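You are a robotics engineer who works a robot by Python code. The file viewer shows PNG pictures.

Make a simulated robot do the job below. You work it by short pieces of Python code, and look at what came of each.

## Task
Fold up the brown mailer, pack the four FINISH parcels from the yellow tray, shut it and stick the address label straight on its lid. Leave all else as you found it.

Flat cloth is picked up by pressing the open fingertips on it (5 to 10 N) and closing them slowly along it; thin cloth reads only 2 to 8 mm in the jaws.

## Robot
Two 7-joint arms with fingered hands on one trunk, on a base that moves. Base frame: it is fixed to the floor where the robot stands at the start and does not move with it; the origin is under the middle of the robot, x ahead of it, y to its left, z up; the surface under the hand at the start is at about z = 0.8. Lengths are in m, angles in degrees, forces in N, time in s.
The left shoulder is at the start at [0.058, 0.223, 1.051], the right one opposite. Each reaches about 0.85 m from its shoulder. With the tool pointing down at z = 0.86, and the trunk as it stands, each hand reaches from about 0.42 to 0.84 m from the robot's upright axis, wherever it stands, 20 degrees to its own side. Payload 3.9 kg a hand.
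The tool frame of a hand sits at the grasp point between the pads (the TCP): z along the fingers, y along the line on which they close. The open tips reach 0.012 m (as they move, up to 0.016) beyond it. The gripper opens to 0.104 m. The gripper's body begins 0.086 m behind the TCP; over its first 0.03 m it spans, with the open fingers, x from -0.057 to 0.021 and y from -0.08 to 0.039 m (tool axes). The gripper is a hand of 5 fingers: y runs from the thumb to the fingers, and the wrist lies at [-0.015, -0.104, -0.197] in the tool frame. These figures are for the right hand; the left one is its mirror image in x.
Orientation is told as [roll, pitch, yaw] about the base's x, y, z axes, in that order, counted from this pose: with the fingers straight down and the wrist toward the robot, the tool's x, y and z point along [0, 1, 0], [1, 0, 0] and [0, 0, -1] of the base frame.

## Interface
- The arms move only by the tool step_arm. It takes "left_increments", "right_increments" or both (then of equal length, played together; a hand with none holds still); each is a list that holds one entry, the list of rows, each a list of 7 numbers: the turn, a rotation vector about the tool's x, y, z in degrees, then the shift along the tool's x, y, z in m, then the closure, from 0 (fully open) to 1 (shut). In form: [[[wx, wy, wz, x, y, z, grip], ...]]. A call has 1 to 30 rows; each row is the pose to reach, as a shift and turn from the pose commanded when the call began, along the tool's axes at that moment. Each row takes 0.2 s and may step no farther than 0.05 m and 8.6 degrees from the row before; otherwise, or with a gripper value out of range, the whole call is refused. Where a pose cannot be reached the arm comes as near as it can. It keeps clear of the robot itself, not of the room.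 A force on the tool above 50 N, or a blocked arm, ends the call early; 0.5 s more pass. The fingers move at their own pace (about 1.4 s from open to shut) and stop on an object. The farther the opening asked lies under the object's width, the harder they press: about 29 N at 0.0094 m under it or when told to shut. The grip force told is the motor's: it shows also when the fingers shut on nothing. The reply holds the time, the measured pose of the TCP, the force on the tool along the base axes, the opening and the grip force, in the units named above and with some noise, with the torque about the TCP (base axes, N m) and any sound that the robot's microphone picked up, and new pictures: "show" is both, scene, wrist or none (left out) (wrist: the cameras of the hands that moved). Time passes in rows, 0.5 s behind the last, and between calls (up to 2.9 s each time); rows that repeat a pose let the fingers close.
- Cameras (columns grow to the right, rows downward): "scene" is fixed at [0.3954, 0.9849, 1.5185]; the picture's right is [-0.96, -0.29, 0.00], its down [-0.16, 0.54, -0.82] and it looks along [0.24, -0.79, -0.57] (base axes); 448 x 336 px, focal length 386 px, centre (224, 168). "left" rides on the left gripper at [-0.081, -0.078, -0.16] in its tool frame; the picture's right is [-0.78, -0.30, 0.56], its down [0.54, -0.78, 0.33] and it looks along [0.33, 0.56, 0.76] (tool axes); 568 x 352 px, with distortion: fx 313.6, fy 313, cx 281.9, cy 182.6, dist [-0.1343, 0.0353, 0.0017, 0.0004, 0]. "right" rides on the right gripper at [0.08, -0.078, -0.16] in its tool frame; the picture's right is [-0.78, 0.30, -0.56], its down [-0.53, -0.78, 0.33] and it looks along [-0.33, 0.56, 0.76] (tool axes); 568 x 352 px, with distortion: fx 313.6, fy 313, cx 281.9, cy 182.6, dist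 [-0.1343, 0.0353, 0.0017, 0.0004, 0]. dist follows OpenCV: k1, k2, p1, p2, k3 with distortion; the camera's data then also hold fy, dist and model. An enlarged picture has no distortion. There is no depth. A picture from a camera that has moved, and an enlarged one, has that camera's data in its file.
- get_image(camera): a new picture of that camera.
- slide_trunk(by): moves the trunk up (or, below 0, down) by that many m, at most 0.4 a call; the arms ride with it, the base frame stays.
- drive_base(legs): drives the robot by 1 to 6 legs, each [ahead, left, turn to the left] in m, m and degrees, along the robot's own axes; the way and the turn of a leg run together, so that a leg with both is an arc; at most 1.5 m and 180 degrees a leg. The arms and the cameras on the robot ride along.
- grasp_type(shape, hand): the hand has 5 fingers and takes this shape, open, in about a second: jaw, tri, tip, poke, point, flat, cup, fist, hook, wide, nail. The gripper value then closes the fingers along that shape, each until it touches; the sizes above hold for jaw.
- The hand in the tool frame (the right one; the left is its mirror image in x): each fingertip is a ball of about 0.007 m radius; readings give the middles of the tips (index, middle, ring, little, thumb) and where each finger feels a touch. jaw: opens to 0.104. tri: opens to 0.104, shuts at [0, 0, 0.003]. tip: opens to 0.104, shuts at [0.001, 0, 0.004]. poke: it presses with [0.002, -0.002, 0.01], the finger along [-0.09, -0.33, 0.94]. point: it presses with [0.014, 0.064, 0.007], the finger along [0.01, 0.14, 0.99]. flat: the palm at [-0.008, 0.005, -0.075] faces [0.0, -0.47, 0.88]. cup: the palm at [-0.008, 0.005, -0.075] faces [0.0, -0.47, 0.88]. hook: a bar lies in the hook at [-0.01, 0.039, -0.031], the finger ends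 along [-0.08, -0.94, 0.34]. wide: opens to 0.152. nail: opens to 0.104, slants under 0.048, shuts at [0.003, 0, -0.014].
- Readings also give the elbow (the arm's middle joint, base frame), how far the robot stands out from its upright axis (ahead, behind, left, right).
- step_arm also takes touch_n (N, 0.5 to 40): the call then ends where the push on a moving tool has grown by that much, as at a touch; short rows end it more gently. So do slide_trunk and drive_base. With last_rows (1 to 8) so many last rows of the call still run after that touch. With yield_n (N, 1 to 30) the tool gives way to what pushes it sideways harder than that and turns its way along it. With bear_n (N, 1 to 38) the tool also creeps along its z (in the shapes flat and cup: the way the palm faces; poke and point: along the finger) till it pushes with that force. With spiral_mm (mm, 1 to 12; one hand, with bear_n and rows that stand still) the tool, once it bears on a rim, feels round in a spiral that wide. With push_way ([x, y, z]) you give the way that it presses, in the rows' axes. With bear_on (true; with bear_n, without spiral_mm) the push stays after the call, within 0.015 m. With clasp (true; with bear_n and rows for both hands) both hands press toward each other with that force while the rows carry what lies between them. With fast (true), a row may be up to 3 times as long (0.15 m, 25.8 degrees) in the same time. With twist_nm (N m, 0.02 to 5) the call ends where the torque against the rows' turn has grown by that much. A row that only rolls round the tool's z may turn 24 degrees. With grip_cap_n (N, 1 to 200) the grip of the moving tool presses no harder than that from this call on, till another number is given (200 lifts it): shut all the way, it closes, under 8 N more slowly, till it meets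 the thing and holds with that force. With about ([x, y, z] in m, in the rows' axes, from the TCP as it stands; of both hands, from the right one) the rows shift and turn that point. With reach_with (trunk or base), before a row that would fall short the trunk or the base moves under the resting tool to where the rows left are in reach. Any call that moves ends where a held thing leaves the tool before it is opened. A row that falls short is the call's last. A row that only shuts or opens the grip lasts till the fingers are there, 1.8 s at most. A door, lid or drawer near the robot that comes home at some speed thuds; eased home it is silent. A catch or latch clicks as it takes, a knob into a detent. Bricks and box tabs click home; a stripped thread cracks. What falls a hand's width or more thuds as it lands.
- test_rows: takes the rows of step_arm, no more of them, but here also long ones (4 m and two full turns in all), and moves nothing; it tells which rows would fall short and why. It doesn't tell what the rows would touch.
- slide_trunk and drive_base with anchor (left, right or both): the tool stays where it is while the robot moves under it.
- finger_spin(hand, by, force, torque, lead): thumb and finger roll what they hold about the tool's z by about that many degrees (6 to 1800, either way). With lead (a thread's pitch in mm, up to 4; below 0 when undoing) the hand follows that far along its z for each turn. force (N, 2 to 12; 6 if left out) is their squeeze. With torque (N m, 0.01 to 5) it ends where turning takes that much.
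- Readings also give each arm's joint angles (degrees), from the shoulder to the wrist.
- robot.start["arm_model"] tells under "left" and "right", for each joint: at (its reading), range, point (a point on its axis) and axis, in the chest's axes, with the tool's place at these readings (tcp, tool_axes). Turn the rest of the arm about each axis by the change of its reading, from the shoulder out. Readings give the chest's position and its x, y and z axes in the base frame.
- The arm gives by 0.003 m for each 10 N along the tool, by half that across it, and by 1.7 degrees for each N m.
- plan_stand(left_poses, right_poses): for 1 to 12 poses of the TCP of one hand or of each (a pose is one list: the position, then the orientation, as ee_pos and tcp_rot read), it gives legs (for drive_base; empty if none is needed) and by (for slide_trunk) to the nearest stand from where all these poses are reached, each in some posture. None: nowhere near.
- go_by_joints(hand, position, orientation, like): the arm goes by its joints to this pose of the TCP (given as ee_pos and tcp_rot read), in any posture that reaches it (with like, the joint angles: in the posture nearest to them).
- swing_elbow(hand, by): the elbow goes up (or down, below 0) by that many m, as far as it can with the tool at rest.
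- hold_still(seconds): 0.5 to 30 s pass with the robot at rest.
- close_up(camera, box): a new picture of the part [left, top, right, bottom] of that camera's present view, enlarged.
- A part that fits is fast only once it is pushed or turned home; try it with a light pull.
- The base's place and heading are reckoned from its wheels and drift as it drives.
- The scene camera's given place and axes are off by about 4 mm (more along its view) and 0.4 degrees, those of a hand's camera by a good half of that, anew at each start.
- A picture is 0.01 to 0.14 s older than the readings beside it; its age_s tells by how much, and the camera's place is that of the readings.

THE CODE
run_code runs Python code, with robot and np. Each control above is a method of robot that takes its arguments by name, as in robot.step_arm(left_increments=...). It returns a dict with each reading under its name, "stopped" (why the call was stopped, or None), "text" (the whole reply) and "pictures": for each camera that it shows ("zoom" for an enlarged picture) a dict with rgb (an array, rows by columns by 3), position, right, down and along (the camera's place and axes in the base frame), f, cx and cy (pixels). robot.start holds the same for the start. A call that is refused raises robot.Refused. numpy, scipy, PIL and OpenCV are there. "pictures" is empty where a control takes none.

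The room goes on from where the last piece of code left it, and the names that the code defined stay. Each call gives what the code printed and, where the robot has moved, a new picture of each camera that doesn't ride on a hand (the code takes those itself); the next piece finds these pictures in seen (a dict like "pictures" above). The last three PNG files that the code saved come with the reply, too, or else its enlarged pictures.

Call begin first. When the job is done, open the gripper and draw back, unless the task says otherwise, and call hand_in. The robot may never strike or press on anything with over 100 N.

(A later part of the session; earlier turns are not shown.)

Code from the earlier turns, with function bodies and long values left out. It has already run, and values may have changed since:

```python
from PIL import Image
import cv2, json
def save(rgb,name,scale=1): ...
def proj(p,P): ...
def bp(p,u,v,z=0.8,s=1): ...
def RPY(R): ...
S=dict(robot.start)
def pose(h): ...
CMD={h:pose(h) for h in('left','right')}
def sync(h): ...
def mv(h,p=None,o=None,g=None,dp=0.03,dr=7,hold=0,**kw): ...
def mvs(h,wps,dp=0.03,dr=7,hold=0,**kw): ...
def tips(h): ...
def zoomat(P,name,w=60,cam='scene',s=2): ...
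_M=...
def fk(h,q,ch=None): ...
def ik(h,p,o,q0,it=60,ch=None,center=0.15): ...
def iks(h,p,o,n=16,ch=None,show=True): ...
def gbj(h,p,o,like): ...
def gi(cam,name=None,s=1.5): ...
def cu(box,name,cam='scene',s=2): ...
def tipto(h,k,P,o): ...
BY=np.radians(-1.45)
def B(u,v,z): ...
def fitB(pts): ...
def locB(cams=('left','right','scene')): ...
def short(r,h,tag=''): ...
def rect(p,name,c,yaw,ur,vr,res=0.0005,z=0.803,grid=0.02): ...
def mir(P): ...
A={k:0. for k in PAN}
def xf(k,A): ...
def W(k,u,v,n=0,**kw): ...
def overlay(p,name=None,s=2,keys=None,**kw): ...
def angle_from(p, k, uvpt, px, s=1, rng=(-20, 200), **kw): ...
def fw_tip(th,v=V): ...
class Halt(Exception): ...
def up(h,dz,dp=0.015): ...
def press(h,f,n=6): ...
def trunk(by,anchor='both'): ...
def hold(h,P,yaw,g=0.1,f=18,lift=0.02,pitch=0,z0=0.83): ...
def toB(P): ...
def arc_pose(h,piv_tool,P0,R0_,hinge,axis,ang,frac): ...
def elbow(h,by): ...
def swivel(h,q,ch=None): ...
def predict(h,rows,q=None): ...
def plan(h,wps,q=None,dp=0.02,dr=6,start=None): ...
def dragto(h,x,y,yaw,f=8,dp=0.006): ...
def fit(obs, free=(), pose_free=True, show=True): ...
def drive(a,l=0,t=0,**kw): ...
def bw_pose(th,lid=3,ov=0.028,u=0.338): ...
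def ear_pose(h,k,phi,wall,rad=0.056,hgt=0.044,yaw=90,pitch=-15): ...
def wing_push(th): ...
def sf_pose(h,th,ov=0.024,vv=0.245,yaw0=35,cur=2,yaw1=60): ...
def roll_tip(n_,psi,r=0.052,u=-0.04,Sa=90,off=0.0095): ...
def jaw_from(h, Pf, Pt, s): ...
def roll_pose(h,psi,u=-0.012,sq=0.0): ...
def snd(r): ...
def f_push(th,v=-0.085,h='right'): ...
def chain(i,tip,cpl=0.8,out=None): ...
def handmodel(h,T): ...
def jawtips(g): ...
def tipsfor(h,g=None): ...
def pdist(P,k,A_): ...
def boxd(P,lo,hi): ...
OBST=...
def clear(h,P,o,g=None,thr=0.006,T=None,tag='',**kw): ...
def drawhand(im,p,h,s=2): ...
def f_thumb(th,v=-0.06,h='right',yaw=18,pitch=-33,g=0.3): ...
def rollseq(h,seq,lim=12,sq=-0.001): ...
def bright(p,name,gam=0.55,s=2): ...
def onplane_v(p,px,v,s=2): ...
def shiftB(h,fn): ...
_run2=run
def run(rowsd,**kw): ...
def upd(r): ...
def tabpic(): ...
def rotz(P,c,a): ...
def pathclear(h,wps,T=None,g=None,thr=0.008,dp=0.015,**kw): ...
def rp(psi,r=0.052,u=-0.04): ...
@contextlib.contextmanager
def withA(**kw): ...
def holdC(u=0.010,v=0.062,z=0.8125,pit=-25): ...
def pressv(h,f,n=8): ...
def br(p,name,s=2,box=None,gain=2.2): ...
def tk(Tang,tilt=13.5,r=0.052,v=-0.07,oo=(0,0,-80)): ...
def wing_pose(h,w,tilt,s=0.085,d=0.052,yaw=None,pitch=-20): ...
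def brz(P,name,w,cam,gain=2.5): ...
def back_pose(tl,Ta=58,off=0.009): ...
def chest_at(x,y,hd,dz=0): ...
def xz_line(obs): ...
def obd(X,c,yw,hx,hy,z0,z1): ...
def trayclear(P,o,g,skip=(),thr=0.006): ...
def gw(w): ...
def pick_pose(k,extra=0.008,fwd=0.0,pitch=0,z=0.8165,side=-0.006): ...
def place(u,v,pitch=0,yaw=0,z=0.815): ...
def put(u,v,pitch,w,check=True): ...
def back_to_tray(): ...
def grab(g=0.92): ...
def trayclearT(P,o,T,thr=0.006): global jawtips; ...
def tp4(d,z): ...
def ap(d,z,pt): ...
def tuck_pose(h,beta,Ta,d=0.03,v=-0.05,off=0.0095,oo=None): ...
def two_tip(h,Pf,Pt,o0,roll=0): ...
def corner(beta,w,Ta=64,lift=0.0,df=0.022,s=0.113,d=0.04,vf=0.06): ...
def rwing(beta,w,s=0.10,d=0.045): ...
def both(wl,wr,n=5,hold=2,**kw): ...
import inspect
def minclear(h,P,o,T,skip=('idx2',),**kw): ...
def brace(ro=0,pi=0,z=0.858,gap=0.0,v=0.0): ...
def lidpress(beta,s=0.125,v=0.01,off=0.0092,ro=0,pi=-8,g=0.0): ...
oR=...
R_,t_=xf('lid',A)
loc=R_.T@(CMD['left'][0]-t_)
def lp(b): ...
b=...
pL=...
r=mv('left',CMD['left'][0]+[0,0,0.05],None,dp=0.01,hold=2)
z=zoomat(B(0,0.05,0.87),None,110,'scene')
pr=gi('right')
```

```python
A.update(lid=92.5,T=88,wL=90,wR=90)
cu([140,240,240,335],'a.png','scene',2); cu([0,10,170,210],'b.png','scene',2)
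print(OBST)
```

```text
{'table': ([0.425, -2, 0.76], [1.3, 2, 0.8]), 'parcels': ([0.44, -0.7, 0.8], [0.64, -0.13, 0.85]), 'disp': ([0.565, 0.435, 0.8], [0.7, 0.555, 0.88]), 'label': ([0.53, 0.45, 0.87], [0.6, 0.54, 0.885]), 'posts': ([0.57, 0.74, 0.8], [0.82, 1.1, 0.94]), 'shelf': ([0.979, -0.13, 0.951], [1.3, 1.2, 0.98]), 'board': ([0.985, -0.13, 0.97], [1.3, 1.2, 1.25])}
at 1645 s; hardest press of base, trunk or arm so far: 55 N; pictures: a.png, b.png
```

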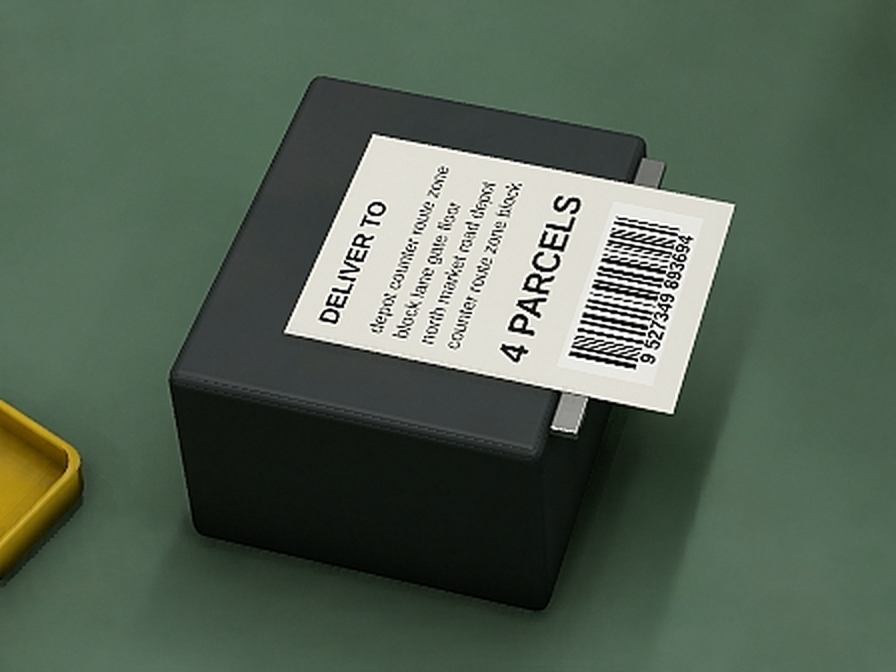

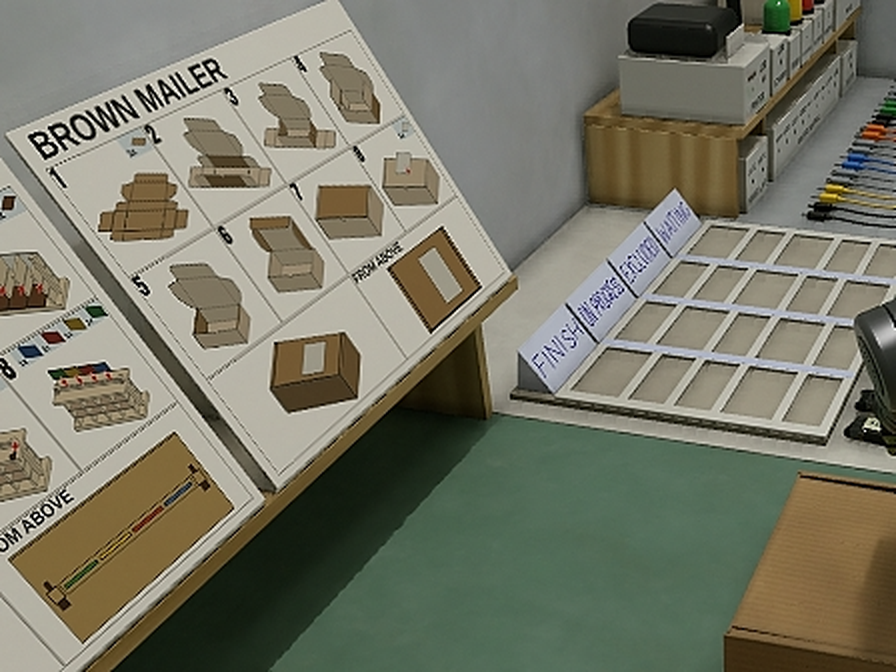

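```python
print(_M['left']['rg'].tolist(), S['left_joint angles'])
for rx,ry,dz in ((-0.05,0.24,0),(-0.05,0.24,-0.1),(-0.1,0.24,-0.1),(-0.1,0.3,-0.1)):
    ch=chest_at(rx,ry,0,dz); print('stand',rx,ry,dz)
    iks('left',[0.548,0.5,0.875],[0,-80,0],ch=ch)
    iks('left',[0.49,0.5,0.875],[0,-80,0],ch=ch,n=6)
for rx,ry,dz in ((-0.05,0.0,-0.1),(-0.05,-0.05,-0.1)):
    ch=chest_at(rx,ry,0,dz); print('stand',rx,ry,dz)
    iks('left',[0.515,0.106,0.9],[0,-72,0],ch=ch); iks('right',tipto('right',0,[0.60,0.106,0.885],[0,-10,50]),[0,-10,50],ch=ch)
for pi in (-70,-75,-80,-85):
    for g in (0.6,1.0): clear('left',[0.548,0.5,0.875],[0,pi,0],g=g,thr=0.03,tag=str((pi,g)))
```

```text
[[-66.0, 170.0], [-23.0, 147.0], [-147.0, 147.0], [2.0, 144.0], [-164.0, 164.0], [-115.0, 115.0], [-172.0, 172.0]] [62.4, 33.5, -46.5, 99.9, 87.0, -84.8, -30.7]
stand -0.05 0.24 0
left [0.548, 0.5, 0.875] [0, -80, 0]
    [14, 24, -20, 83, 50, 35, -27] margin 47 elbow [0.04 0.59 0.85]
    [33, 43, -62, 83, -92, -60, 140] margin 32 elbow [0.11 0.67 0.93]
    [11, 4, 5, 83, -7, 27, 12] margin 27 elbow [0.03 0.49 0.82]
    [18, -16, 32, 83, 118, -40, -133] margin 7 elbow [0.07 0.38 0.84]
left [0.49, 0.5, 0.875] [0, -80, 0]
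    [0, 4, 5, 94, -6, 26, 12] margin 27 elbow [-0.02  0.49  0.82]
    [7, -16, 28, 94, 122, -39, -130] margin 7 elbow [0.01 0.38 0.83]
stand -0.05 0.24 -0.1
left [0.548, 0.5, 0.875] [0, -80, 0]
    [22, 41, -34, 100, -88, -39, 123] margin 44 elbow [0.07 0.66 0.81]
    [49, 54, -75, 100, -73, -63, 128] margin 44 elbow [0.13 0.71 0.9 ]
    [13, 19, -8, 100, 62, 15, -45] margin 42 elbow [0.04 0.56 0.74]
    [13, 3, 7, 100, -37, 10, 42] margin 26 elbow [0.05 0.48 0.72]
    [15, -7, 17, 100, 108, -19, -112] margin 16 elbow [0.06 0.42 0.73]
left [0.49, 0.5, 0.875] [0, -80, 0]
    [41, 60, -72, 111, -74, -67, 125] margin 33 elbow [0.09 0.73 0.9 ]
    [3, 3, 8, 111, -41, 9, 47] margin 26 elbow [-0.01  0.48  0.72]
    [5, -6, 15, 111, 108, -18, -108] margin 17 elbow [0.   0.43 0.72]
stand -0.1 0.24 -0.1
left [0.548, 0.5, 0.875] [0, -80, 0]
    [24, 24, -18, 89, 70, 22, -46] margin 47 elbow [0.04 0.59 0.77]
    [34, 39, -43, 89, -88, -41, 129] margin 43 elbow [0.07 0.66 0.83]
    [55, 48, -77, 89, -72, -59, 133] margin 39 elbow [0.11 0.69 0.9 ]
    [21, 2, 7, 89, -33, 13, 36] margin 25 elbow [0.04 0.48 0.74]
    [24, -9, 21, 89, 109, -23, -118] margin 14 elbow [0.06 0.41 0.75]
left [0.49, 0.5, 0.875] [0, -80, 0]
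    [48, 55, -74, 102, -73, -63, 128] margin 42 elbow [0.07 0.71 0.9 ]
    [11, 3, 7, 102, -38, 10, 43] margin 26 elbow [-0.01  0.48  0.72]
    [14, -7, 17, 102, 108, -19, -111] margin 16 elbow [-0.    0.42  0.73]
stand -0.1 0.3 -0.1
left [0.548, 0.5, 0.875] [0, -80, 0]
    [33, 31, -42, 90, -87, -41, 119] margin 53 elbow [0.08 0.68 0.8 ]
    [60, 42, -85, 90, -66, -66, 127] margin 45 elbow [0.14 0.72 0.91]
    [23, 12, -15, 90, 63, 18, -51] margin 35 elbow [0.05 0.58 0.75]
    [23, -15, 16, 90, 113, -20, -127] margin 8 elbow [0.05 0.44 0.75]
left [0.49, 0.5, 0.875] [0, -80, 0]
    [58, 48, -88, 102, -66, -73, 122] margin 42 elbow [0.11 0.75 0.91]
    [21, 32, -34, 102, -87, -38, 112] margin 42 elbow [0.03 0.68 0.78]
    [13, 15, -14, 102, 73, 18, -63] margin 38 elbow [-0.01  0.6   0.73]
stand -0.05 0.0 -0.1
left [0.515, 0.106, 0.9] [0, -72, 0]
    [27, 24, -43, 113, 118, 48, -101] margin 31 elbow [0.11 0.34 0.77]
    [41, 34, -62, 113, -58, -63, 89] margin 31 elbow [0.15 0.39 0.82]
    [13, 3, -21, 113, -60, -25, 57] margin 26 elbow [0.05 0.23 0.72]
    [9, -13, -9, 113, -32, -11, 17] margin 10 elbow [0.02 0.14 0.73]
right [0.57084804 0.04838891 0.87472646] [0, -10, 50]
    [81, 13, -66, 69, 70, -58, 1] margin 36 elbow [ 0.29 -0.28  0.98]
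    [121, 2, -143, 69, -11, 17, 145] margin 4 elbow [ 0.27 -0.23  1.18]
stand -0.05 -0.05 -0.1
left [0.515, 0.106, 0.9] [0, -72, 0]
    [25, 33, -40, 115, 120, 46, -96] margin 29 elbow [0.09 0.33 0.79]
    [41, 43, -61, 115, -57, -61, 95] margin 29 elbow [0.13 0.38 0.85]
    [16, 20, -26, 115, -59, -33, 71] margin 29 elbow [0.06 0.27 0.75]
    [10, -4, -7, 115, -25, -13, 19] margin 19 elbow [0.03 0.15 0.72]
    [10, -23, 8, 115, -135, 18, 116] margin 0 elbow [0.03 0.04 0.75]
right [0.57084804 0.04838891 0.87472646] [0, -10, 50]
    [84, 6, -69, 62, 69, -55, 3] margin 29 elbow [ 0.3  -0.29  0.99]
    [120, -5, -143, 62, -11, 18, 151] margin 4 elbow [ 0.27 -0.24  1.17]
(-70, 0.6) mid2-label 6, idx2-label 7, rng2-label 9, mid2-disp 12, idx2-disp 12, rng2-disp 15, thb2-label 15, lit2-label 16, thb2-disp 16
(-70, 1.0) idx2-label -8, mid2-label -8, rng2-label -8, thb2-label -6, lit2-label -4, thb1-label -3, mid2-disp 3, idx2-disp 3, idx1-label 5
(-75, 0.6) mid2-label 7, idx2-label 8, rng2-label 9, mid2-disp 13, thb2-disp 14, idx2-disp 14, lit2-label 15, thb2-label 16, rng2-disp 16
(-75, 1.0) idx2-label -8, mid2-label -8, rng2-label -8, thb2-label -5, lit2-label -4, thb1-label -2, mid2-disp 4, idx2-disp 4, idx1-label 5
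(-80, 0.6) mid2-label 8, idx2-label 9, rng2-label 10, thb2-disp 11, wrist-table 14, mid2-disp 15, lit2-label 15, idx2-disp 15, thb2-label 16
(-80, 1.0) idx2-label -8, mid2-label -8, rng2-label -8, lit2-label -5, thb2-label -5, thb1-label -2, mid2-disp 4, idx2-disp 4, idx1-label 5
(-85, 0.6) wrist-table 1, thb2-disp 9, mid2-label 9, idx2-label 9, rng2-label 10, lit2-label 14, thb2-label 16, mid2-disp 16, idx2-disp 17
(-85, 1.0) idx2-label -8, mid2-label -8, rng2-label -8, lit2-label -6, thb2-label -5, thb1-label -0, wrist-table 1, idx1-label 4, mid2-disp 5
at 1645 s; hardest press of base, trunk or arm so far: 55 N; pictures: none, as the robot has not moved
```

```python
wpsR=[(np.r_[0.46,0.03,0.97],[-15,-10,65]),(np.r_[0.52,-0.06,1.02],[0,-15,55])]
wpsL=[(np.r_[0.51,0.16,1.02],[0,-5,-80]),(np.r_[0.60,0.28,1.03],[0,-10,-25])]
plan('right',wpsR); plan('left',wpsL)
r=mvs('left',wpsL); short(r,'left'); r=mvs('right',wpsR); short(r,'right')
print(S['left_elbow'],S['right_elbow'])
rx,ry,rh=S['robot x, y, heading']
r=drive(-0.05-rx,0.24-ry,0)
pl=gi('left','b.png',2); print(pose('left')[0],S['left_joint angles'])
```

```text
plan right err 0.0000 margin 12 at 0/10 [52, 26, -61, 132, 26, -81, 10] elbow zmin 0.949 wrist zmin 1.088 end q [65, 43, -45, 112, 77, -68, 2] elbow [ 0.28 -0.4   1.04]
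plan left err 0.0000 margin 31 at 0/15 [64, 36, -47, 100, 89, -84, -31] elbow zmin 1.023 wrist zmin 1.152 end q [75, 57, -53, 102, 71, -67, 16] elbow [0.26 0.52 1.09]
 l [0.6005, 0.28, 1.0291] F [-0.3, 0.1, 0.9] None  
 r [0.5203, -0.0578, 1.0217] F [-0.8, -0.2, 0.5] None  
[0.2671, 0.4991, 1.0482] [0.2905, -0.3766, 1.0001]
drive None [-0.0495, 0.243, -1.1] [0.1824, 0.7057, 1.0512] [0.1987, -0.1713, 1.0005]
[0.5116 0.4836 1.0315] [64.1, 50.5, -36.7, 102.3, 64.6, -76.1, 12.9]
at 1652 s; hardest press of base, trunk or arm so far: 55 N; pictures: scene, b.png
```

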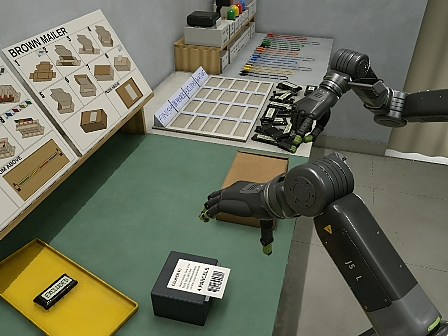

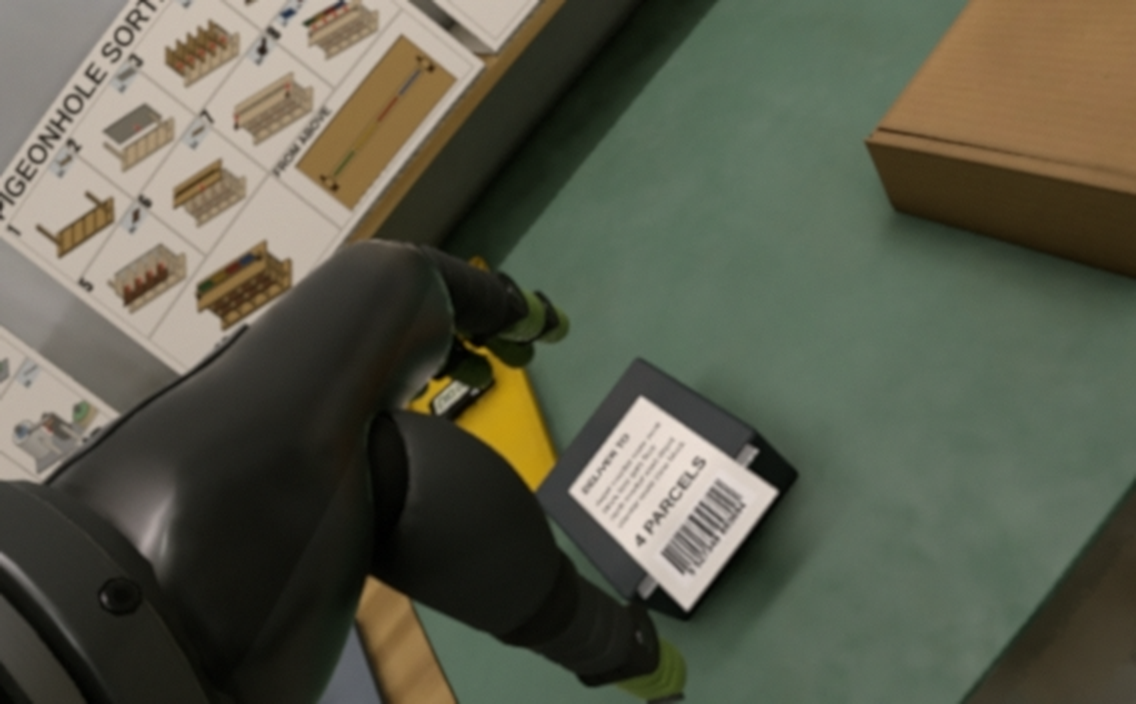

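```python
def quad(p,thr=None,name=None):
    im=p['rgb'].astype(float); g=im.min(2)
    t=thr or 0.6*np.percentile(g,99)
    m=(g>t).astype(np.uint8); m=cv2.morphologyEx(m,cv2.MORPH_OPEN,np.ones((3,3),np.uint8))
    cs,_=cv2.findContours(m,cv2.RETR_EXTERNAL,cv2.CHAIN_APPROX_NONE); c=max(cs,key=cv2.contourArea)
    h=cv2.convexHull(c)
    for eps in np.arange(2,40,1.0):
        q=cv2.approxPolyDP(h,eps,True)
        if len(q)==4: break
    q=q.reshape(-1,2).astype(float); c=c.reshape(-1,2).astype(float); L=[]
    for i in range(4):
        a,b=q[i],q[(i+1)%4]; d=(b-a)/np.linalg.norm(b-a); s=(c-a)@d; n=(c-a)@[-d[1],d[0]]
        k=(s>0.08*np.linalg.norm(b-a))&(s<0.92*np.linalg.norm(b-a))&(np.abs(n)<4)
        L.append(cv2.fitLine(c[k].astype(np.float32),cv2.DIST_HUBER,0,0.01,0.01).ravel())
    out=[]
    for i in range(4):
        l1,l2=L[i-1],L[i]; t=np.linalg.solve(np.c_[l1[:2],-l2[:2]],l2[2:]-l1[2:]); out.append(l1[2:]+t[0]*l1[:2])
    out=np.array(out)
    if name:
        v=np.ascontiguousarray(p['rgb'].copy()); cv2.polylines(v,[(out*16).astype(np.int32)],True,(255,0,0),1,cv2.LINE_AA,4); save(v,name,1.5)
    return out
def order(p,q,z):
    P=np.array([bp(p,u,v,z,1) for u,v in q]); c=P.mean(0); k=[]
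    for sx,sy in ((-1,-1),(-1,1),(1,1),(1,-1)): k.append(int(np.argmax((P[:,0]-c[0])*sx+(P[:,1]-c[1])*sy)))
    return q[k],P[k]
Lc=np.array([0.59,0.5,0.875])
z1=zoomat(Lc,None,200,'left'); q1,P1=order(z1,quad(z1,name='a.png'),0.875); print(P1.round(4))
zs=zoomat(Lc,None,80,'scene'); qs,Ps=order(zs,quad(zs,name='c.png'),0.875); print(Ps.round(4))
r=mv('left',[0.56,0.60,1.0],[0,-10,-50],dp=0.025,hold=2); short(r,'left')
z2=zoomat(Lc,None,260,'left'); q2,P2=order(z2,quad(z2,name='b.png'),0.875); print(P2.round(4))
```

```text
[[0.5387 0.445  0.875 ]
 [0.5362 0.5209 0.875 ]
 [0.6502 0.5246 0.875 ]
 [0.6527 0.4485 0.875 ]]
[[0.5345 0.456  0.875 ]
 [0.5311 0.5316 0.875 ]
 [0.6448 0.5371 0.875 ]
 [0.6482 0.4616 0.875 ]]
 l [0.5624, 0.6002, 0.9975] F [-0.11, 0.39, -0.15] None  
[[0.5394 0.4449 0.875 ]
 [0.537  0.5209 0.875 ]
 [0.6509 0.5244 0.875 ]
 [0.6534 0.4487 0.875 ]]
at 1655 s; hardest press of base, trunk or arm so far: 55 N; pictures: scene, a.png, c.png, b.png
```

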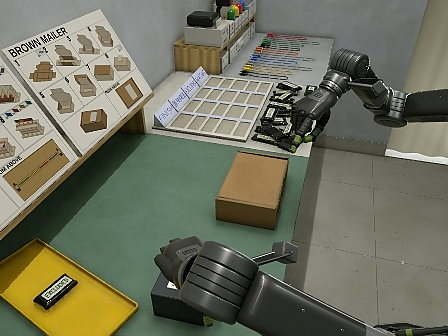

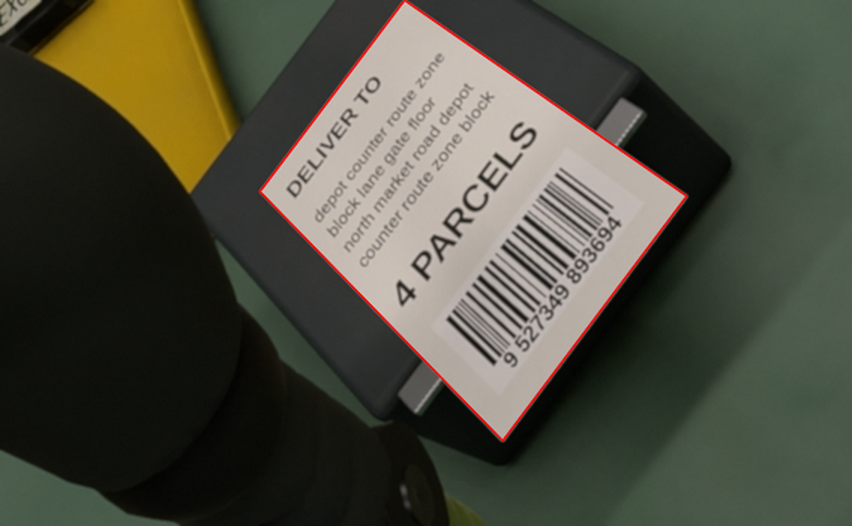

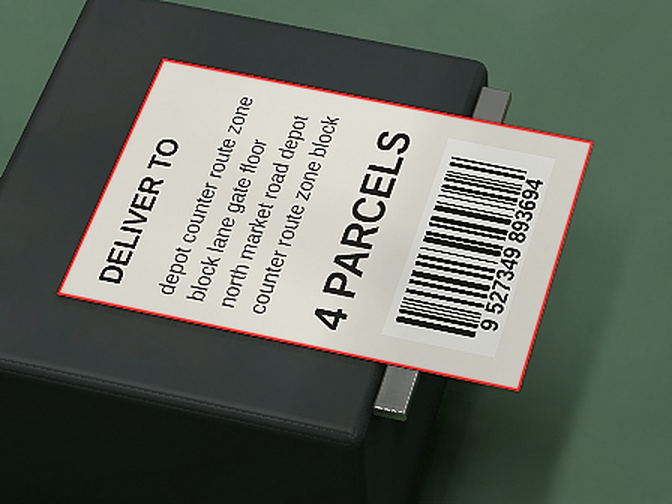

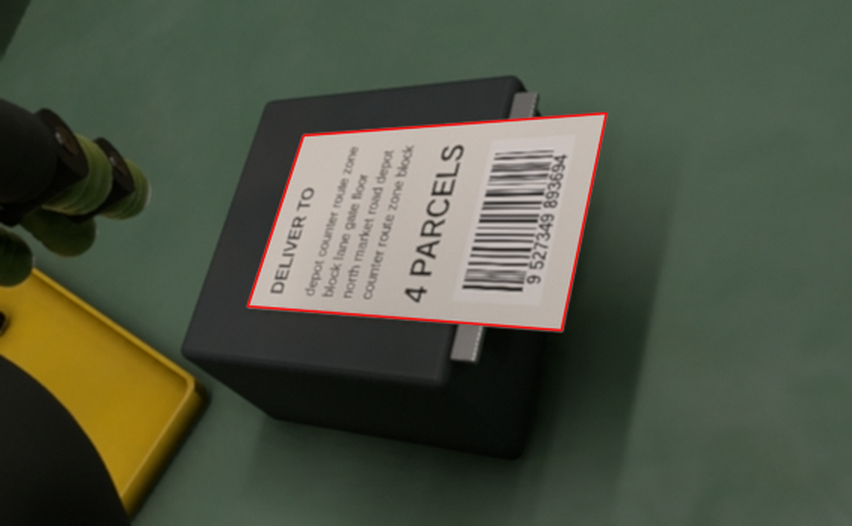

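```python
LN=np.array([0.5378,0.4829,0.875]); LY=1.85; ld=np.array([np.cos(np.radians(LY)),np.sin(np.radians(LY)),0])
OBST['disp']=([0.572,0.42,0.8],[0.675,0.55,0.875]); OBST['label']=([0.537,0.444,0.8745],[0.653,0.525,0.8755])
op=[0,-82,LY]
r=mv('left',[0.50,0.50,1.05],[0,-30,-10],dp=0.025,hold=1); short(r,'left'); print(S['left_joint angles'],S['left_elbow'],S['chest position'])
sol=iks('left',[0.46,0.483,0.98],op)
iks('left',LN+0.011*ld,op); iks('left',[0.47,0.483,0.88],op)
```

```text
 l [0.4985, 0.4989, 1.0508] F [0.8, 0.1, 0.2] None  
[47.4, 57.9, -27.3, 121.3, 39.8, -63.9, 37.4] [0.1242, 0.7354, 1.024] [-0.0627, 0.2419, 1.1473]
left [0.46, 0.483, 0.98] [0, -82, 1.85]
    [-3, 17, -6, 117, 66, 19, -55] margin 27 elbow [-0.04  0.56  0.83]
    [38, 59, -73, 117, -76, -74, 118] margin 27 elbow [0.09 0.73 1.  ]
    [5, 42, -29, 117, -90, -47, 114] margin 27 elbow [0.01 0.68 0.9 ]
    [-3, -2, 8, 117, -27, 10, 29] margin 21 elbow [-0.04  0.46  0.82]
    [-1, -13, 16, 117, 114, -19, -118] margin 10 elbow [-0.03  0.4   0.82]
left [0.54879427 0.48325511 0.875     ] [0, -82, 1.85]
    [14, 24, -25, 83, 56, 42, -35] margin 47 elbow [0.06 0.59 0.85]
    [31, 40, -61, 83, -93, -64, 136] margin 36 elbow [0.11 0.66 0.92]
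    [10, 4, 1, 83, 6, 30, -2] margin 27 elbow [0.04 0.49 0.82]
    [18, -20, 34, 83, 122, -43, -140] margin 3 elbow [0.07 0.36 0.85]
left [0.47, 0.483, 0.88] [0, -82, 1.85]
    [-1, 24, -18, 98, 53, 39, -37] margin 46 elbow [-0.02  0.59  0.84]
    [18, 46, -54, 98, -96, -66, 130] margin 42 elbow [0.05 0.68 0.92]
    [-4, 4, 2, 98, 7, 28, -3] margin 27 elbow [-0.04  0.49  0.82]
    [2, -20, 27, 98, 126, -40, -137] margin 3 elbow [-0.01  0.36  0.83]
at 1657 s; hardest press of base, trunk or arm so far: 55 N; pictures: scene
```

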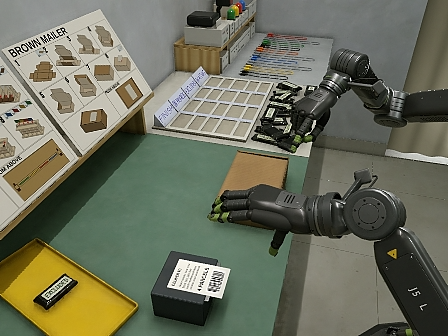

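```python
qa=np.array(S['left_joint angles']); Pp=np.array([0.46,0.483,0.95])
qb,e_,m_=ik('left',Pp,op,[0,20,-12,110,55,25,-42]); print(qb.round(),e_,m_)
for t in np.linspace(0,1,7):
    pc,Rc,pts,ax=fk('left',qa+(qb-qa)*t); clear('left',pc,Rc,g=0.0,thr=0.03,tag=str((pc.round(2).tolist(),RPY(Rc).round().tolist(),pts[3].round(2).tolist())))
r=gbj('left',Pp,op,qb)
pl=gi('left','b.png',2); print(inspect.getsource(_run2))
```

```text
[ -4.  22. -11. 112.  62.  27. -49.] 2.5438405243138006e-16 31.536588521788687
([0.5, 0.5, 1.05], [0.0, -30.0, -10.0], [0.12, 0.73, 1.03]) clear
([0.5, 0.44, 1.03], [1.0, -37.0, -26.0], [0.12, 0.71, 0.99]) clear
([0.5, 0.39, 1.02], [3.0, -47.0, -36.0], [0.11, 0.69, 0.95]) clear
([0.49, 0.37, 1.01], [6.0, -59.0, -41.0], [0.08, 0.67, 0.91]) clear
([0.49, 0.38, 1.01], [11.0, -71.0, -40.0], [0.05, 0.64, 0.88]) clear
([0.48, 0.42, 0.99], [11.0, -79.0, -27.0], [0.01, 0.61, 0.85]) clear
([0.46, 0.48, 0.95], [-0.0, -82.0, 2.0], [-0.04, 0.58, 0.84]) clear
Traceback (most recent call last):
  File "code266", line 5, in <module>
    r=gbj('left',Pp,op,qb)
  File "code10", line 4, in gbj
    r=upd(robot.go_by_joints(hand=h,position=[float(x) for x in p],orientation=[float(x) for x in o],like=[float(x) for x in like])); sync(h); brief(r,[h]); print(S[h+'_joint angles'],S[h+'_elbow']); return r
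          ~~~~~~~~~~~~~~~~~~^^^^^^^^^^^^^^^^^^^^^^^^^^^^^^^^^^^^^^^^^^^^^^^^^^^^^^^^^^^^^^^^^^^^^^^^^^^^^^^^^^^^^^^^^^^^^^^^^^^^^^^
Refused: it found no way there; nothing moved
at 1657 s; hardest press of base, trunk or arm so far: 55 N; pictures: scene
```

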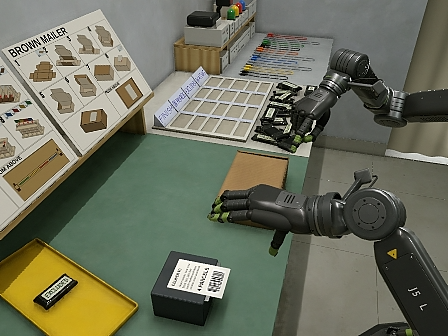

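```python
wps=[(np.r_[0.50,0.483,1.0],[0,-60,0]),(np.r_[0.48,0.483,0.95],op),(np.r_[0.48,0.483,0.885],op),(LN+0.011*ld,op)]
o=plan('left',wps)
for x in o[::3]: print(x[0].round(),round(x[2]),x[3].round(2))
```

```text
plan left err 0.0000 margin 7 at 9/18 [3, -16, 20, 109, -62, 26, 55] elbow zmin 0.820 wrist zmin 0.799 end q [11, -7, 15, 83, -26, 32, 21] elbow [0.04 0.43 0.83]
[ 42.  58. -26. 123.  31. -59.  42.] 21 [0.11 0.73 1.01]
[ 24.  50. -22. 127.  -3. -50.  55.] 17 [0.08 0.71 0.95]
[  8.  33. -15. 122. -40. -32.  66.] 22 [0.02 0.64 0.87]
[  3. -16.  20. 109. -62.  26.  55.] 7 [-0.01  0.38  0.83]
[  1. -13.  19. 101. -43.  30.  37.] 10 [-0.02  0.39  0.82]
[  6.  -9.  16.  91. -32.  31.  26.] 14 [0.01 0.42 0.82]
at 1657 s; hardest press of base, trunk or arm so far: 55 N; pictures: none, as the robot has not moved
```

```python
done=False
for Pp in ([0.52,0.483,0.97],[0.52,0.52,1.0],[0.54,0.50,1.03]):
    for like in ([14,24,-25,95,56,35,-35],[25,45,-55,95,-90,-64,130]):
        qb,e_,m_=ik('left',Pp,op,like); print(Pp,qb.round(),round(m_))
        try:
            r=gbj('left',Pp,op,qb); done=True; break
        except robot.Refused as ex: print(ex)
    if done: break
pl=gi('left','b.png',2)
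```

```text
[0.52, 0.483, 0.97] [  8.  21. -12. 105.  68.  23. -54.] 39
it found no way there; nothing moved
[0.52, 0.483, 0.97] [ 22.  44. -42. 105. -86. -51. 119.] 39
it found no way there; nothing moved
[0.52, 0.52, 1.0] [  7.  20.  -3. 108.  70.  15. -53.] 36
it found no way there; nothing moved
[0.52, 0.52, 1.0] [ 18.  48. -33. 108. -83. -46. 120.] 36
it found no way there; nothing moved
[0.54, 0.5, 1.03] [ 13.   7.   4. 108.  67.   2. -60.] 30
it found no way there; nothing moved
[0.54, 0.5, 1.03] [ 21.  41. -29. 108. -78. -39. 110.] 36
it found no way there; nothing moved
at 1657 s; hardest press of base, trunk or arm so far: 55 N; pictures: scene, b.png
```

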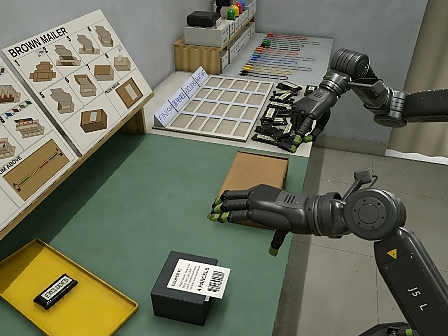

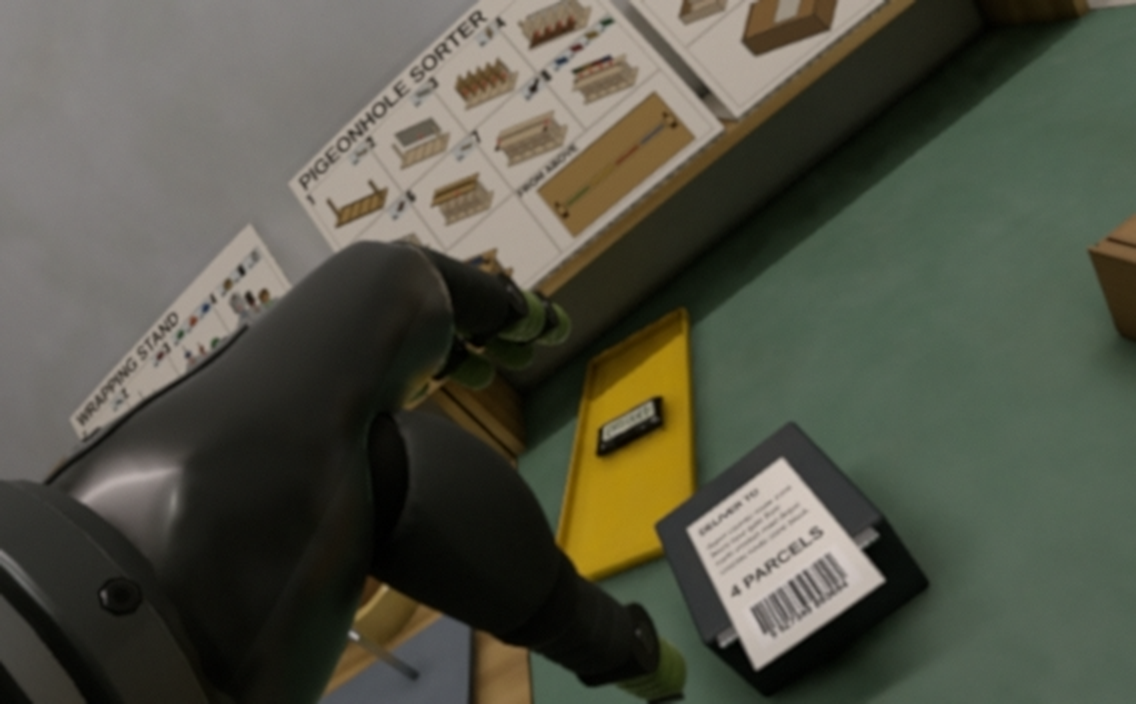

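```python
for P,pi in (([0.52,0.483,1.02],-45),([0.52,0.483,0.99],-60),([0.51,0.483,0.97],-72),([0.50,0.483,0.95],-82)):
    r=mv('left',P,[0,pi,LY],dr=5,hold=1,guard=False); short(r,'left',pi); print(S['left_joint angles'],S['left_elbow'],S['left_tcp_rot'])
pl=gi('left','b.png',2)
```

```text
-45 l [0.5194, 0.4844, 1.0212] F [-1.7, -0.4, 0.5] None  
[35.0, 46.3, -28.6, 124.1, 0.2, -62.4, 52.7] [0.1183, 0.6919, 0.9526] [0.3, -44.8, 1.7]
-60 l [0.5199, 0.4836, 0.9893] F [0.3, -0.1, -0.1] None  
[18.4, 39.5, -23.6, 120.4, -31.0, -43.1, 65.6] [0.0676, 0.6658, 0.901] [0.4, -60.0, 1.7]
-72 l [0.51, 0.4844, 0.9707] F [-0.1, 1.1, -0.8] None  
[7.1, 26.9, -14.3, 114.6, -65.5, -25.6, 85.0] [0.0229, 0.608, 0.8511] [0.7, -71.8, 1.2]
-82 l [0.5005, 0.4817, 0.9477] F [-0.3, -0.7, 0.2] None  
[5.5, 27.7, -18.7, 105.8, -107.3, -33.0, 126.0] [0.0113, 0.6091, 0.8529] [-0.8, -82.0, 2.5]
at 1662 s; hardest press of base, trunk or arm so far: 55 N; pictures: scene, b.png
```

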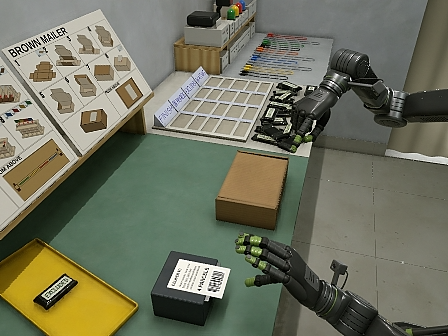

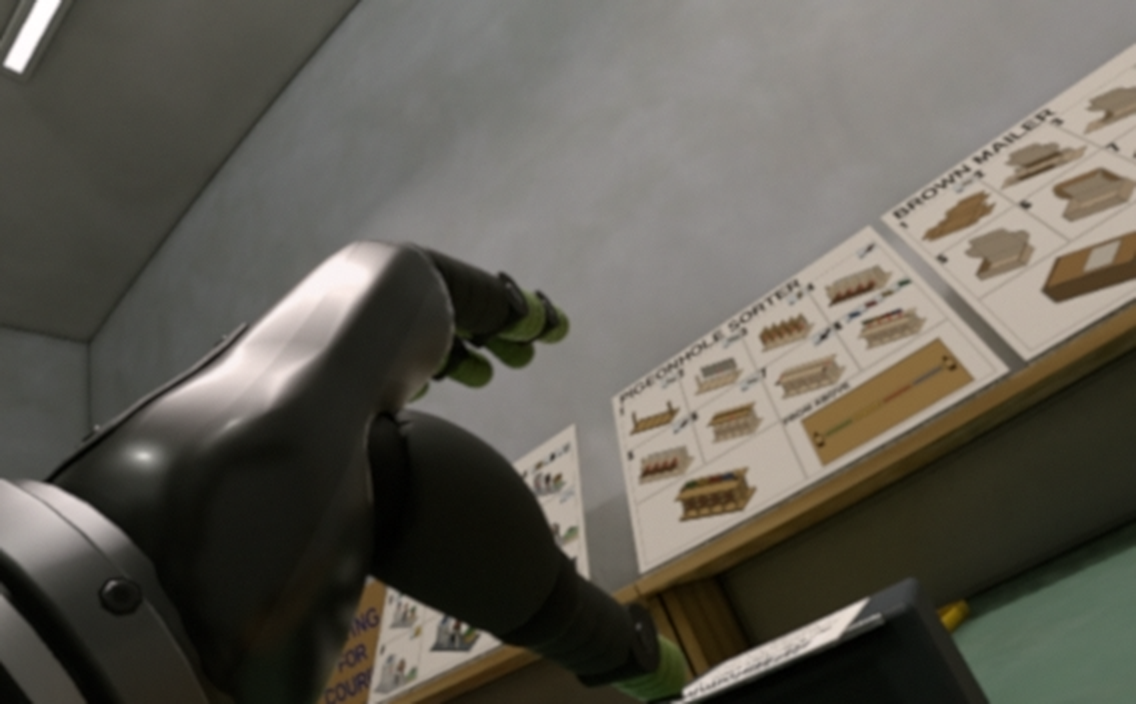

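```python
print(jawtips(0.7).round(4),jawtips(0.8).round(4),jawtips(1.0).round(4))
Pg=LN+0.0115*ld+[0,0,0.0005]
wps=[(Pg-0.045*ld,op,0.72)]
plan('left',wps+[(Pg,op,0.72)]); pathclear('left',wps+[(Pg,op,0.72)],thr=0.02)
r=mvs('left',wps,dp=0.012); r=mv('left',None,None,hold=3); short(r,'left'); print(S['left_joint angles'],S['left_elbow'],S['left_tcp_rot'],S['left_opening']); print(tips('left').round(4))
pl=gi('left','b.png',2); zoomat(LN,'a.png',80,'scene')
```

```text
[[ 0.0062  0.0225  0.0043]
 [-0.0112  0.0219  0.0042]
 [-0.0267  0.0231  0.0002]
 [-0.0433  0.0254 -0.0133]
 [ 0.0004 -0.0238  0.0027]] [[ 0.0061  0.0172  0.0042]
 [-0.0115  0.0168  0.0038]
 [-0.0268  0.018   0.0005]
 [-0.043   0.0202 -0.0134]
 [-0.0001 -0.018   0.003 ]] [[ 0.006  0.007  0.004]
 [-0.011  0.007  0.004]
 [-0.027  0.008  0.   ]
 [-0.042  0.01  -0.012]
 [ 0.    -0.008  0.003]]
plan left err 0.0000 margin 34 at 6/7 [22, 34, -43, 83, -104, -53, 138] elbow zmin 0.859 wrist zmin 0.799 end q [22, 34, -43, 83, -104, -53, 138] elbow [0.09 0.63 0.88]
path: wrist-table 9@[0.549, 0.483, 0.876], mid2-label 12@[0.534, 0.483, 0.876], idx2-label 13@[0.534, 0.483, 0.876], thb2-label 14@[0.549, 0.483, 0.876], rng2-label 14@[0.549, 0.483, 0.876], thb2-disp 15@[0.549, 0.483, 0.876], lit2-label 18@[0.549, 0.483, 0.876], idx2-disp 18@[0.549, 0.483, 0.876]
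 l [0.5029, 0.4816, 0.876] F [0.15, -0.14, 0.06] None  
[7.2, 28.3, -26.3, 92.5, -118.1, -44.1, 139.7] [0.0224, 0.6123, 0.8551] [-0.8, -82.1, 2.3] 0.0282
[[0.5104 0.4753 0.8957]
 [0.51   0.4927 0.8969]
 [0.5072 0.5093 0.8982]
 [0.4926 0.5248 0.9011]
 [0.5034 0.4814 0.8542]]
at 1665 s; hardest press of base, trunk or arm so far: 55 N; pictures: scene, b.png, a.png
```

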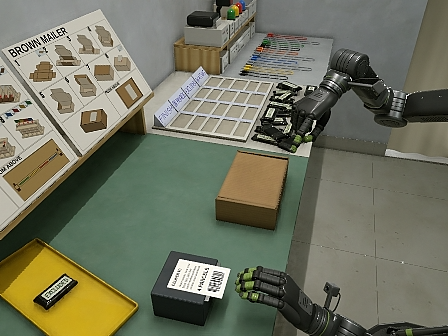

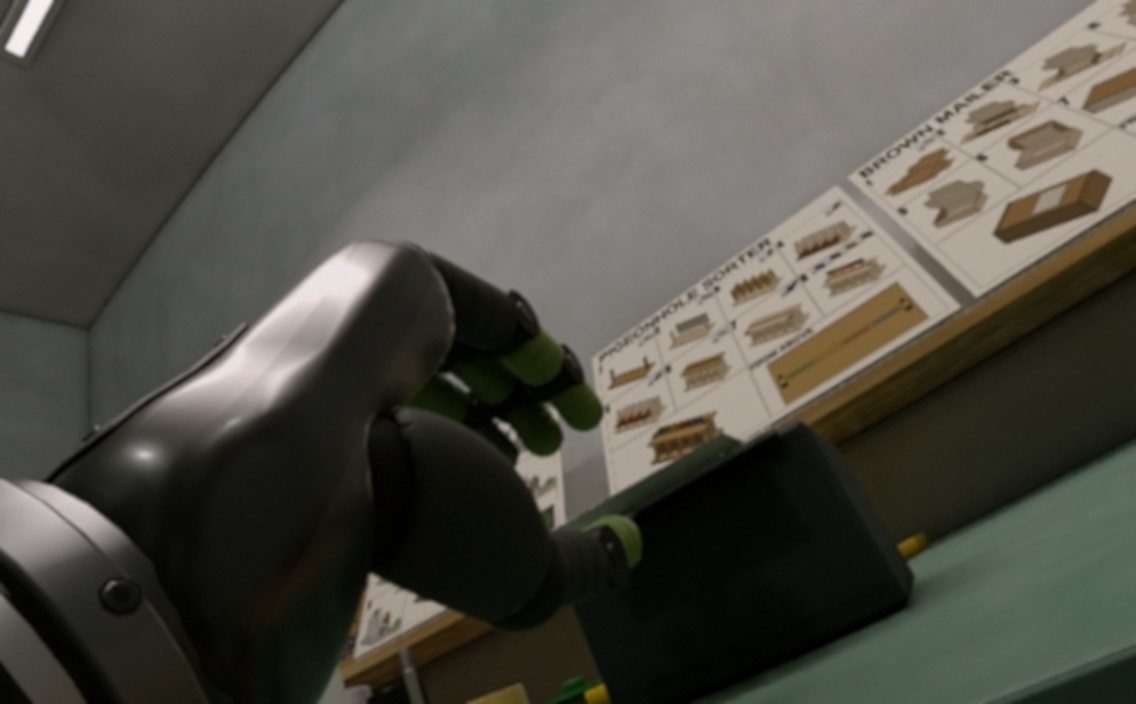

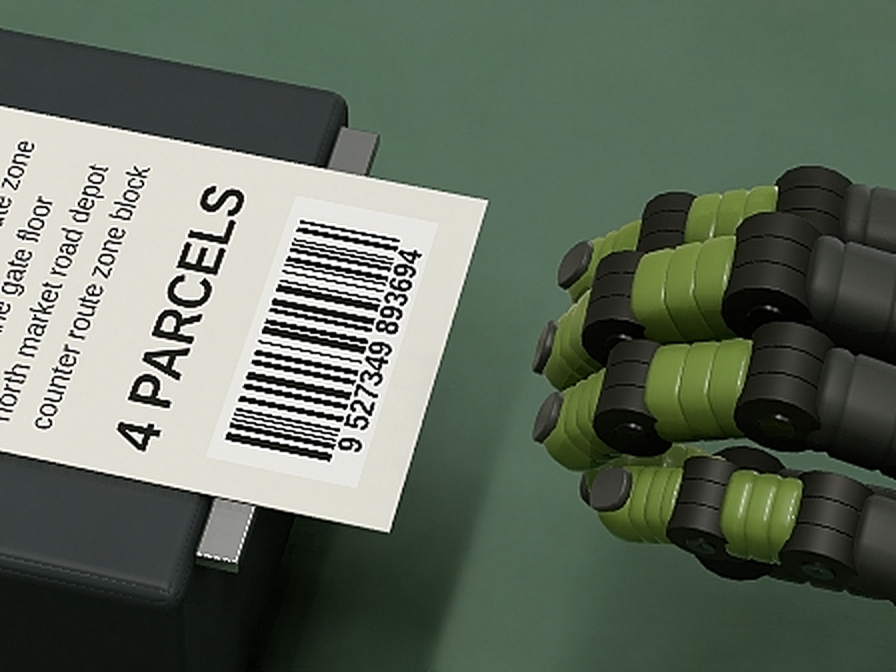

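```python
r=mv('left',Pg,op,0.72,dp=0.006,hold=2,touch_n=3); short(r,'left'); print(tips('left').round(4),S['left_joint angles'])
def mark(p,Ps,name,gain=2.5,s=2,poly=None):
    im=np.clip(255*(p['rgb']/255.*gain)**0.8,0,255).astype(np.uint8); im=np.ascontiguousarray(np.array(Image.fromarray(im).resize((im.shape[1]*s,im.shape[0]*s),Image.LANCZOS)))
    for u,v in (proj(p,np.array(Ps))+.5)*s-.5: cv2.drawMarker(im,(int(round(u)),int(round(v))),(255,0,0),cv2.MARKER_CROSS,12,1)
    if poly is not None: cv2.polylines(im,[(((proj(p,np.array(poly))+.5)*s-.5)*16).astype(np.int32)],True,(0,255,255),1,cv2.LINE_AA,4)
    save(im,name,1)
z=zoomat(Pg+[0.01,-0.01,0],None,180,'left'); mark(z,list(P1)+list(tips('left')),'b.png',poly=P1); zoomat(LN,'a.png',80,'scene')
```

```text
l [0.5507, 0.4857, 0.8771] F [0.15, 0.28, -0.22] None  
[[0.558  0.4797 0.898 ]
 [0.5577 0.4969 0.8979]
 [0.5548 0.5134 0.8993]
 [0.5401 0.5288 0.9022]
 [0.5511 0.4855 0.8553]] [15.5, 26.4, -28.4, 83.4, -118.3, -43.6, 142.3]
at 1667 s; hardest press of base, trunk or arm so far: 55 N; pictures: scene, b.png, a.png
```

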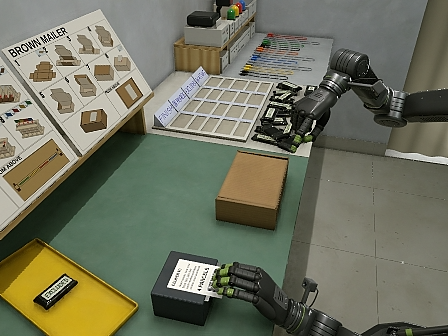

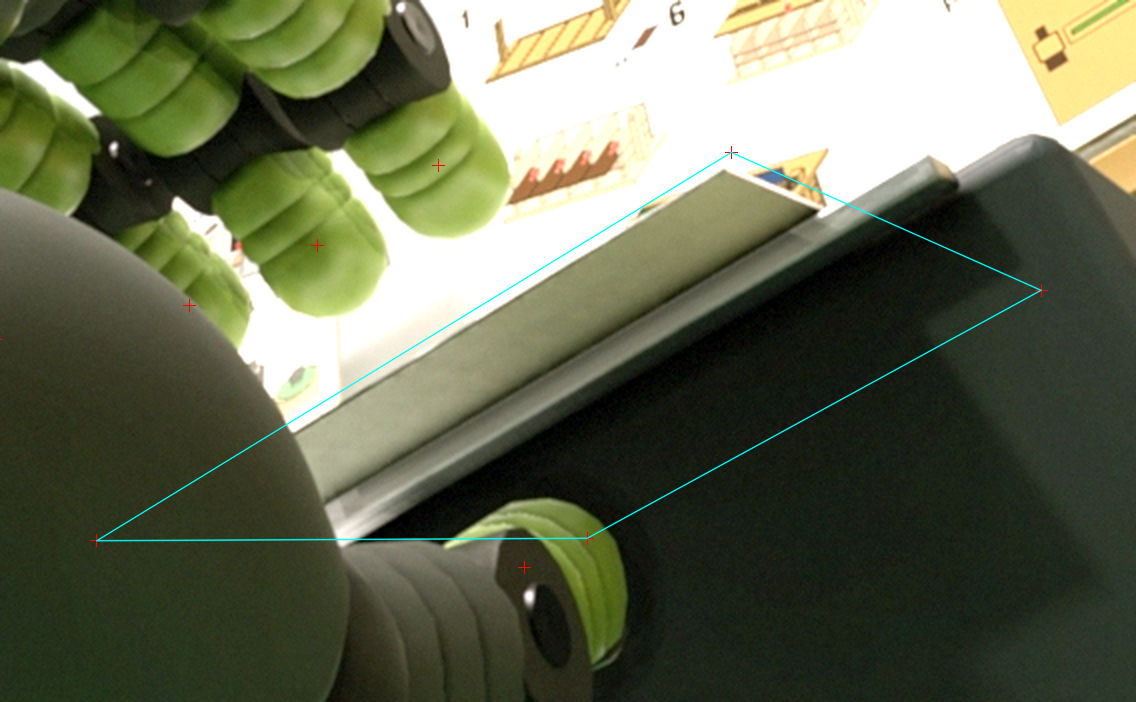

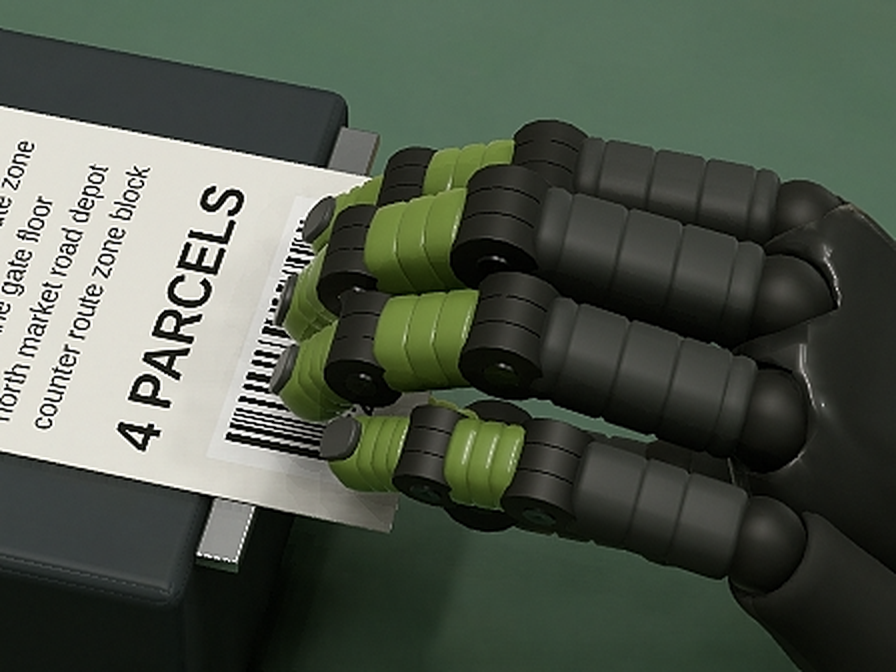

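```python
sync('left')
r=mv('left',np.r_[0.5495,0.484,0.8748],op,0.72,hold=2); short(r,'left')
for g in (0.85,0.93,1.0):
    r=mv('left',None,None,g,hold=3,grip_cap_n=12); short(r,'left',g); print(S['left_opening'],S['left_grasp_force'],r.get('heard'))
print(tips('left').round(4))
z=zoomat(Pg+[0.01,-0.01,0],None,180,'left'); mark(z,list(P1)+list(tips('left')),'b.png',poly=P1); zoomat(LN+[0.03,0,0],'a.png',90,'scene')
```

```text
l [0.5499, 0.4832, 0.8737] F [-0.01, 0.16, -0.11] None  
0.85 l [0.55, 0.4832, 0.8737] F [-0.08, -0.07, -0.25] None  
0.0159 0.1 None
0.93 l [0.5499, 0.4829, 0.8734] F [-0.06, -0.23, 0.2] [[-0.0067, 0.0029, 0.0034], None, [0.0283, 0.001, 0.0019], None, [0.0003, 0.0015, 0.0004]]  
0.0071 3.3 None
1.0 l [0.5499, 0.4831, 0.8734] F [0.3, 0.15, 0.08] [[-0.0059, 0.0031, 0.0037], [0.0113, 0.0027, 0.0046], [0.0274, 0.001, 0.0011], None, [-0.0006, 0.0012, -0.0001]]  
0.005 12.0 None
[[0.5541 0.4767 0.8803]
 [0.5538 0.4942 0.8805]
 [0.5495 0.5114 0.8802]
 [0.5371 0.5246 0.8819]
 [0.5501 0.4828 0.8692]]
at 1672 s; hardest press of base, trunk or arm so far: 55 N; pictures: scene, b.png, a.png
```

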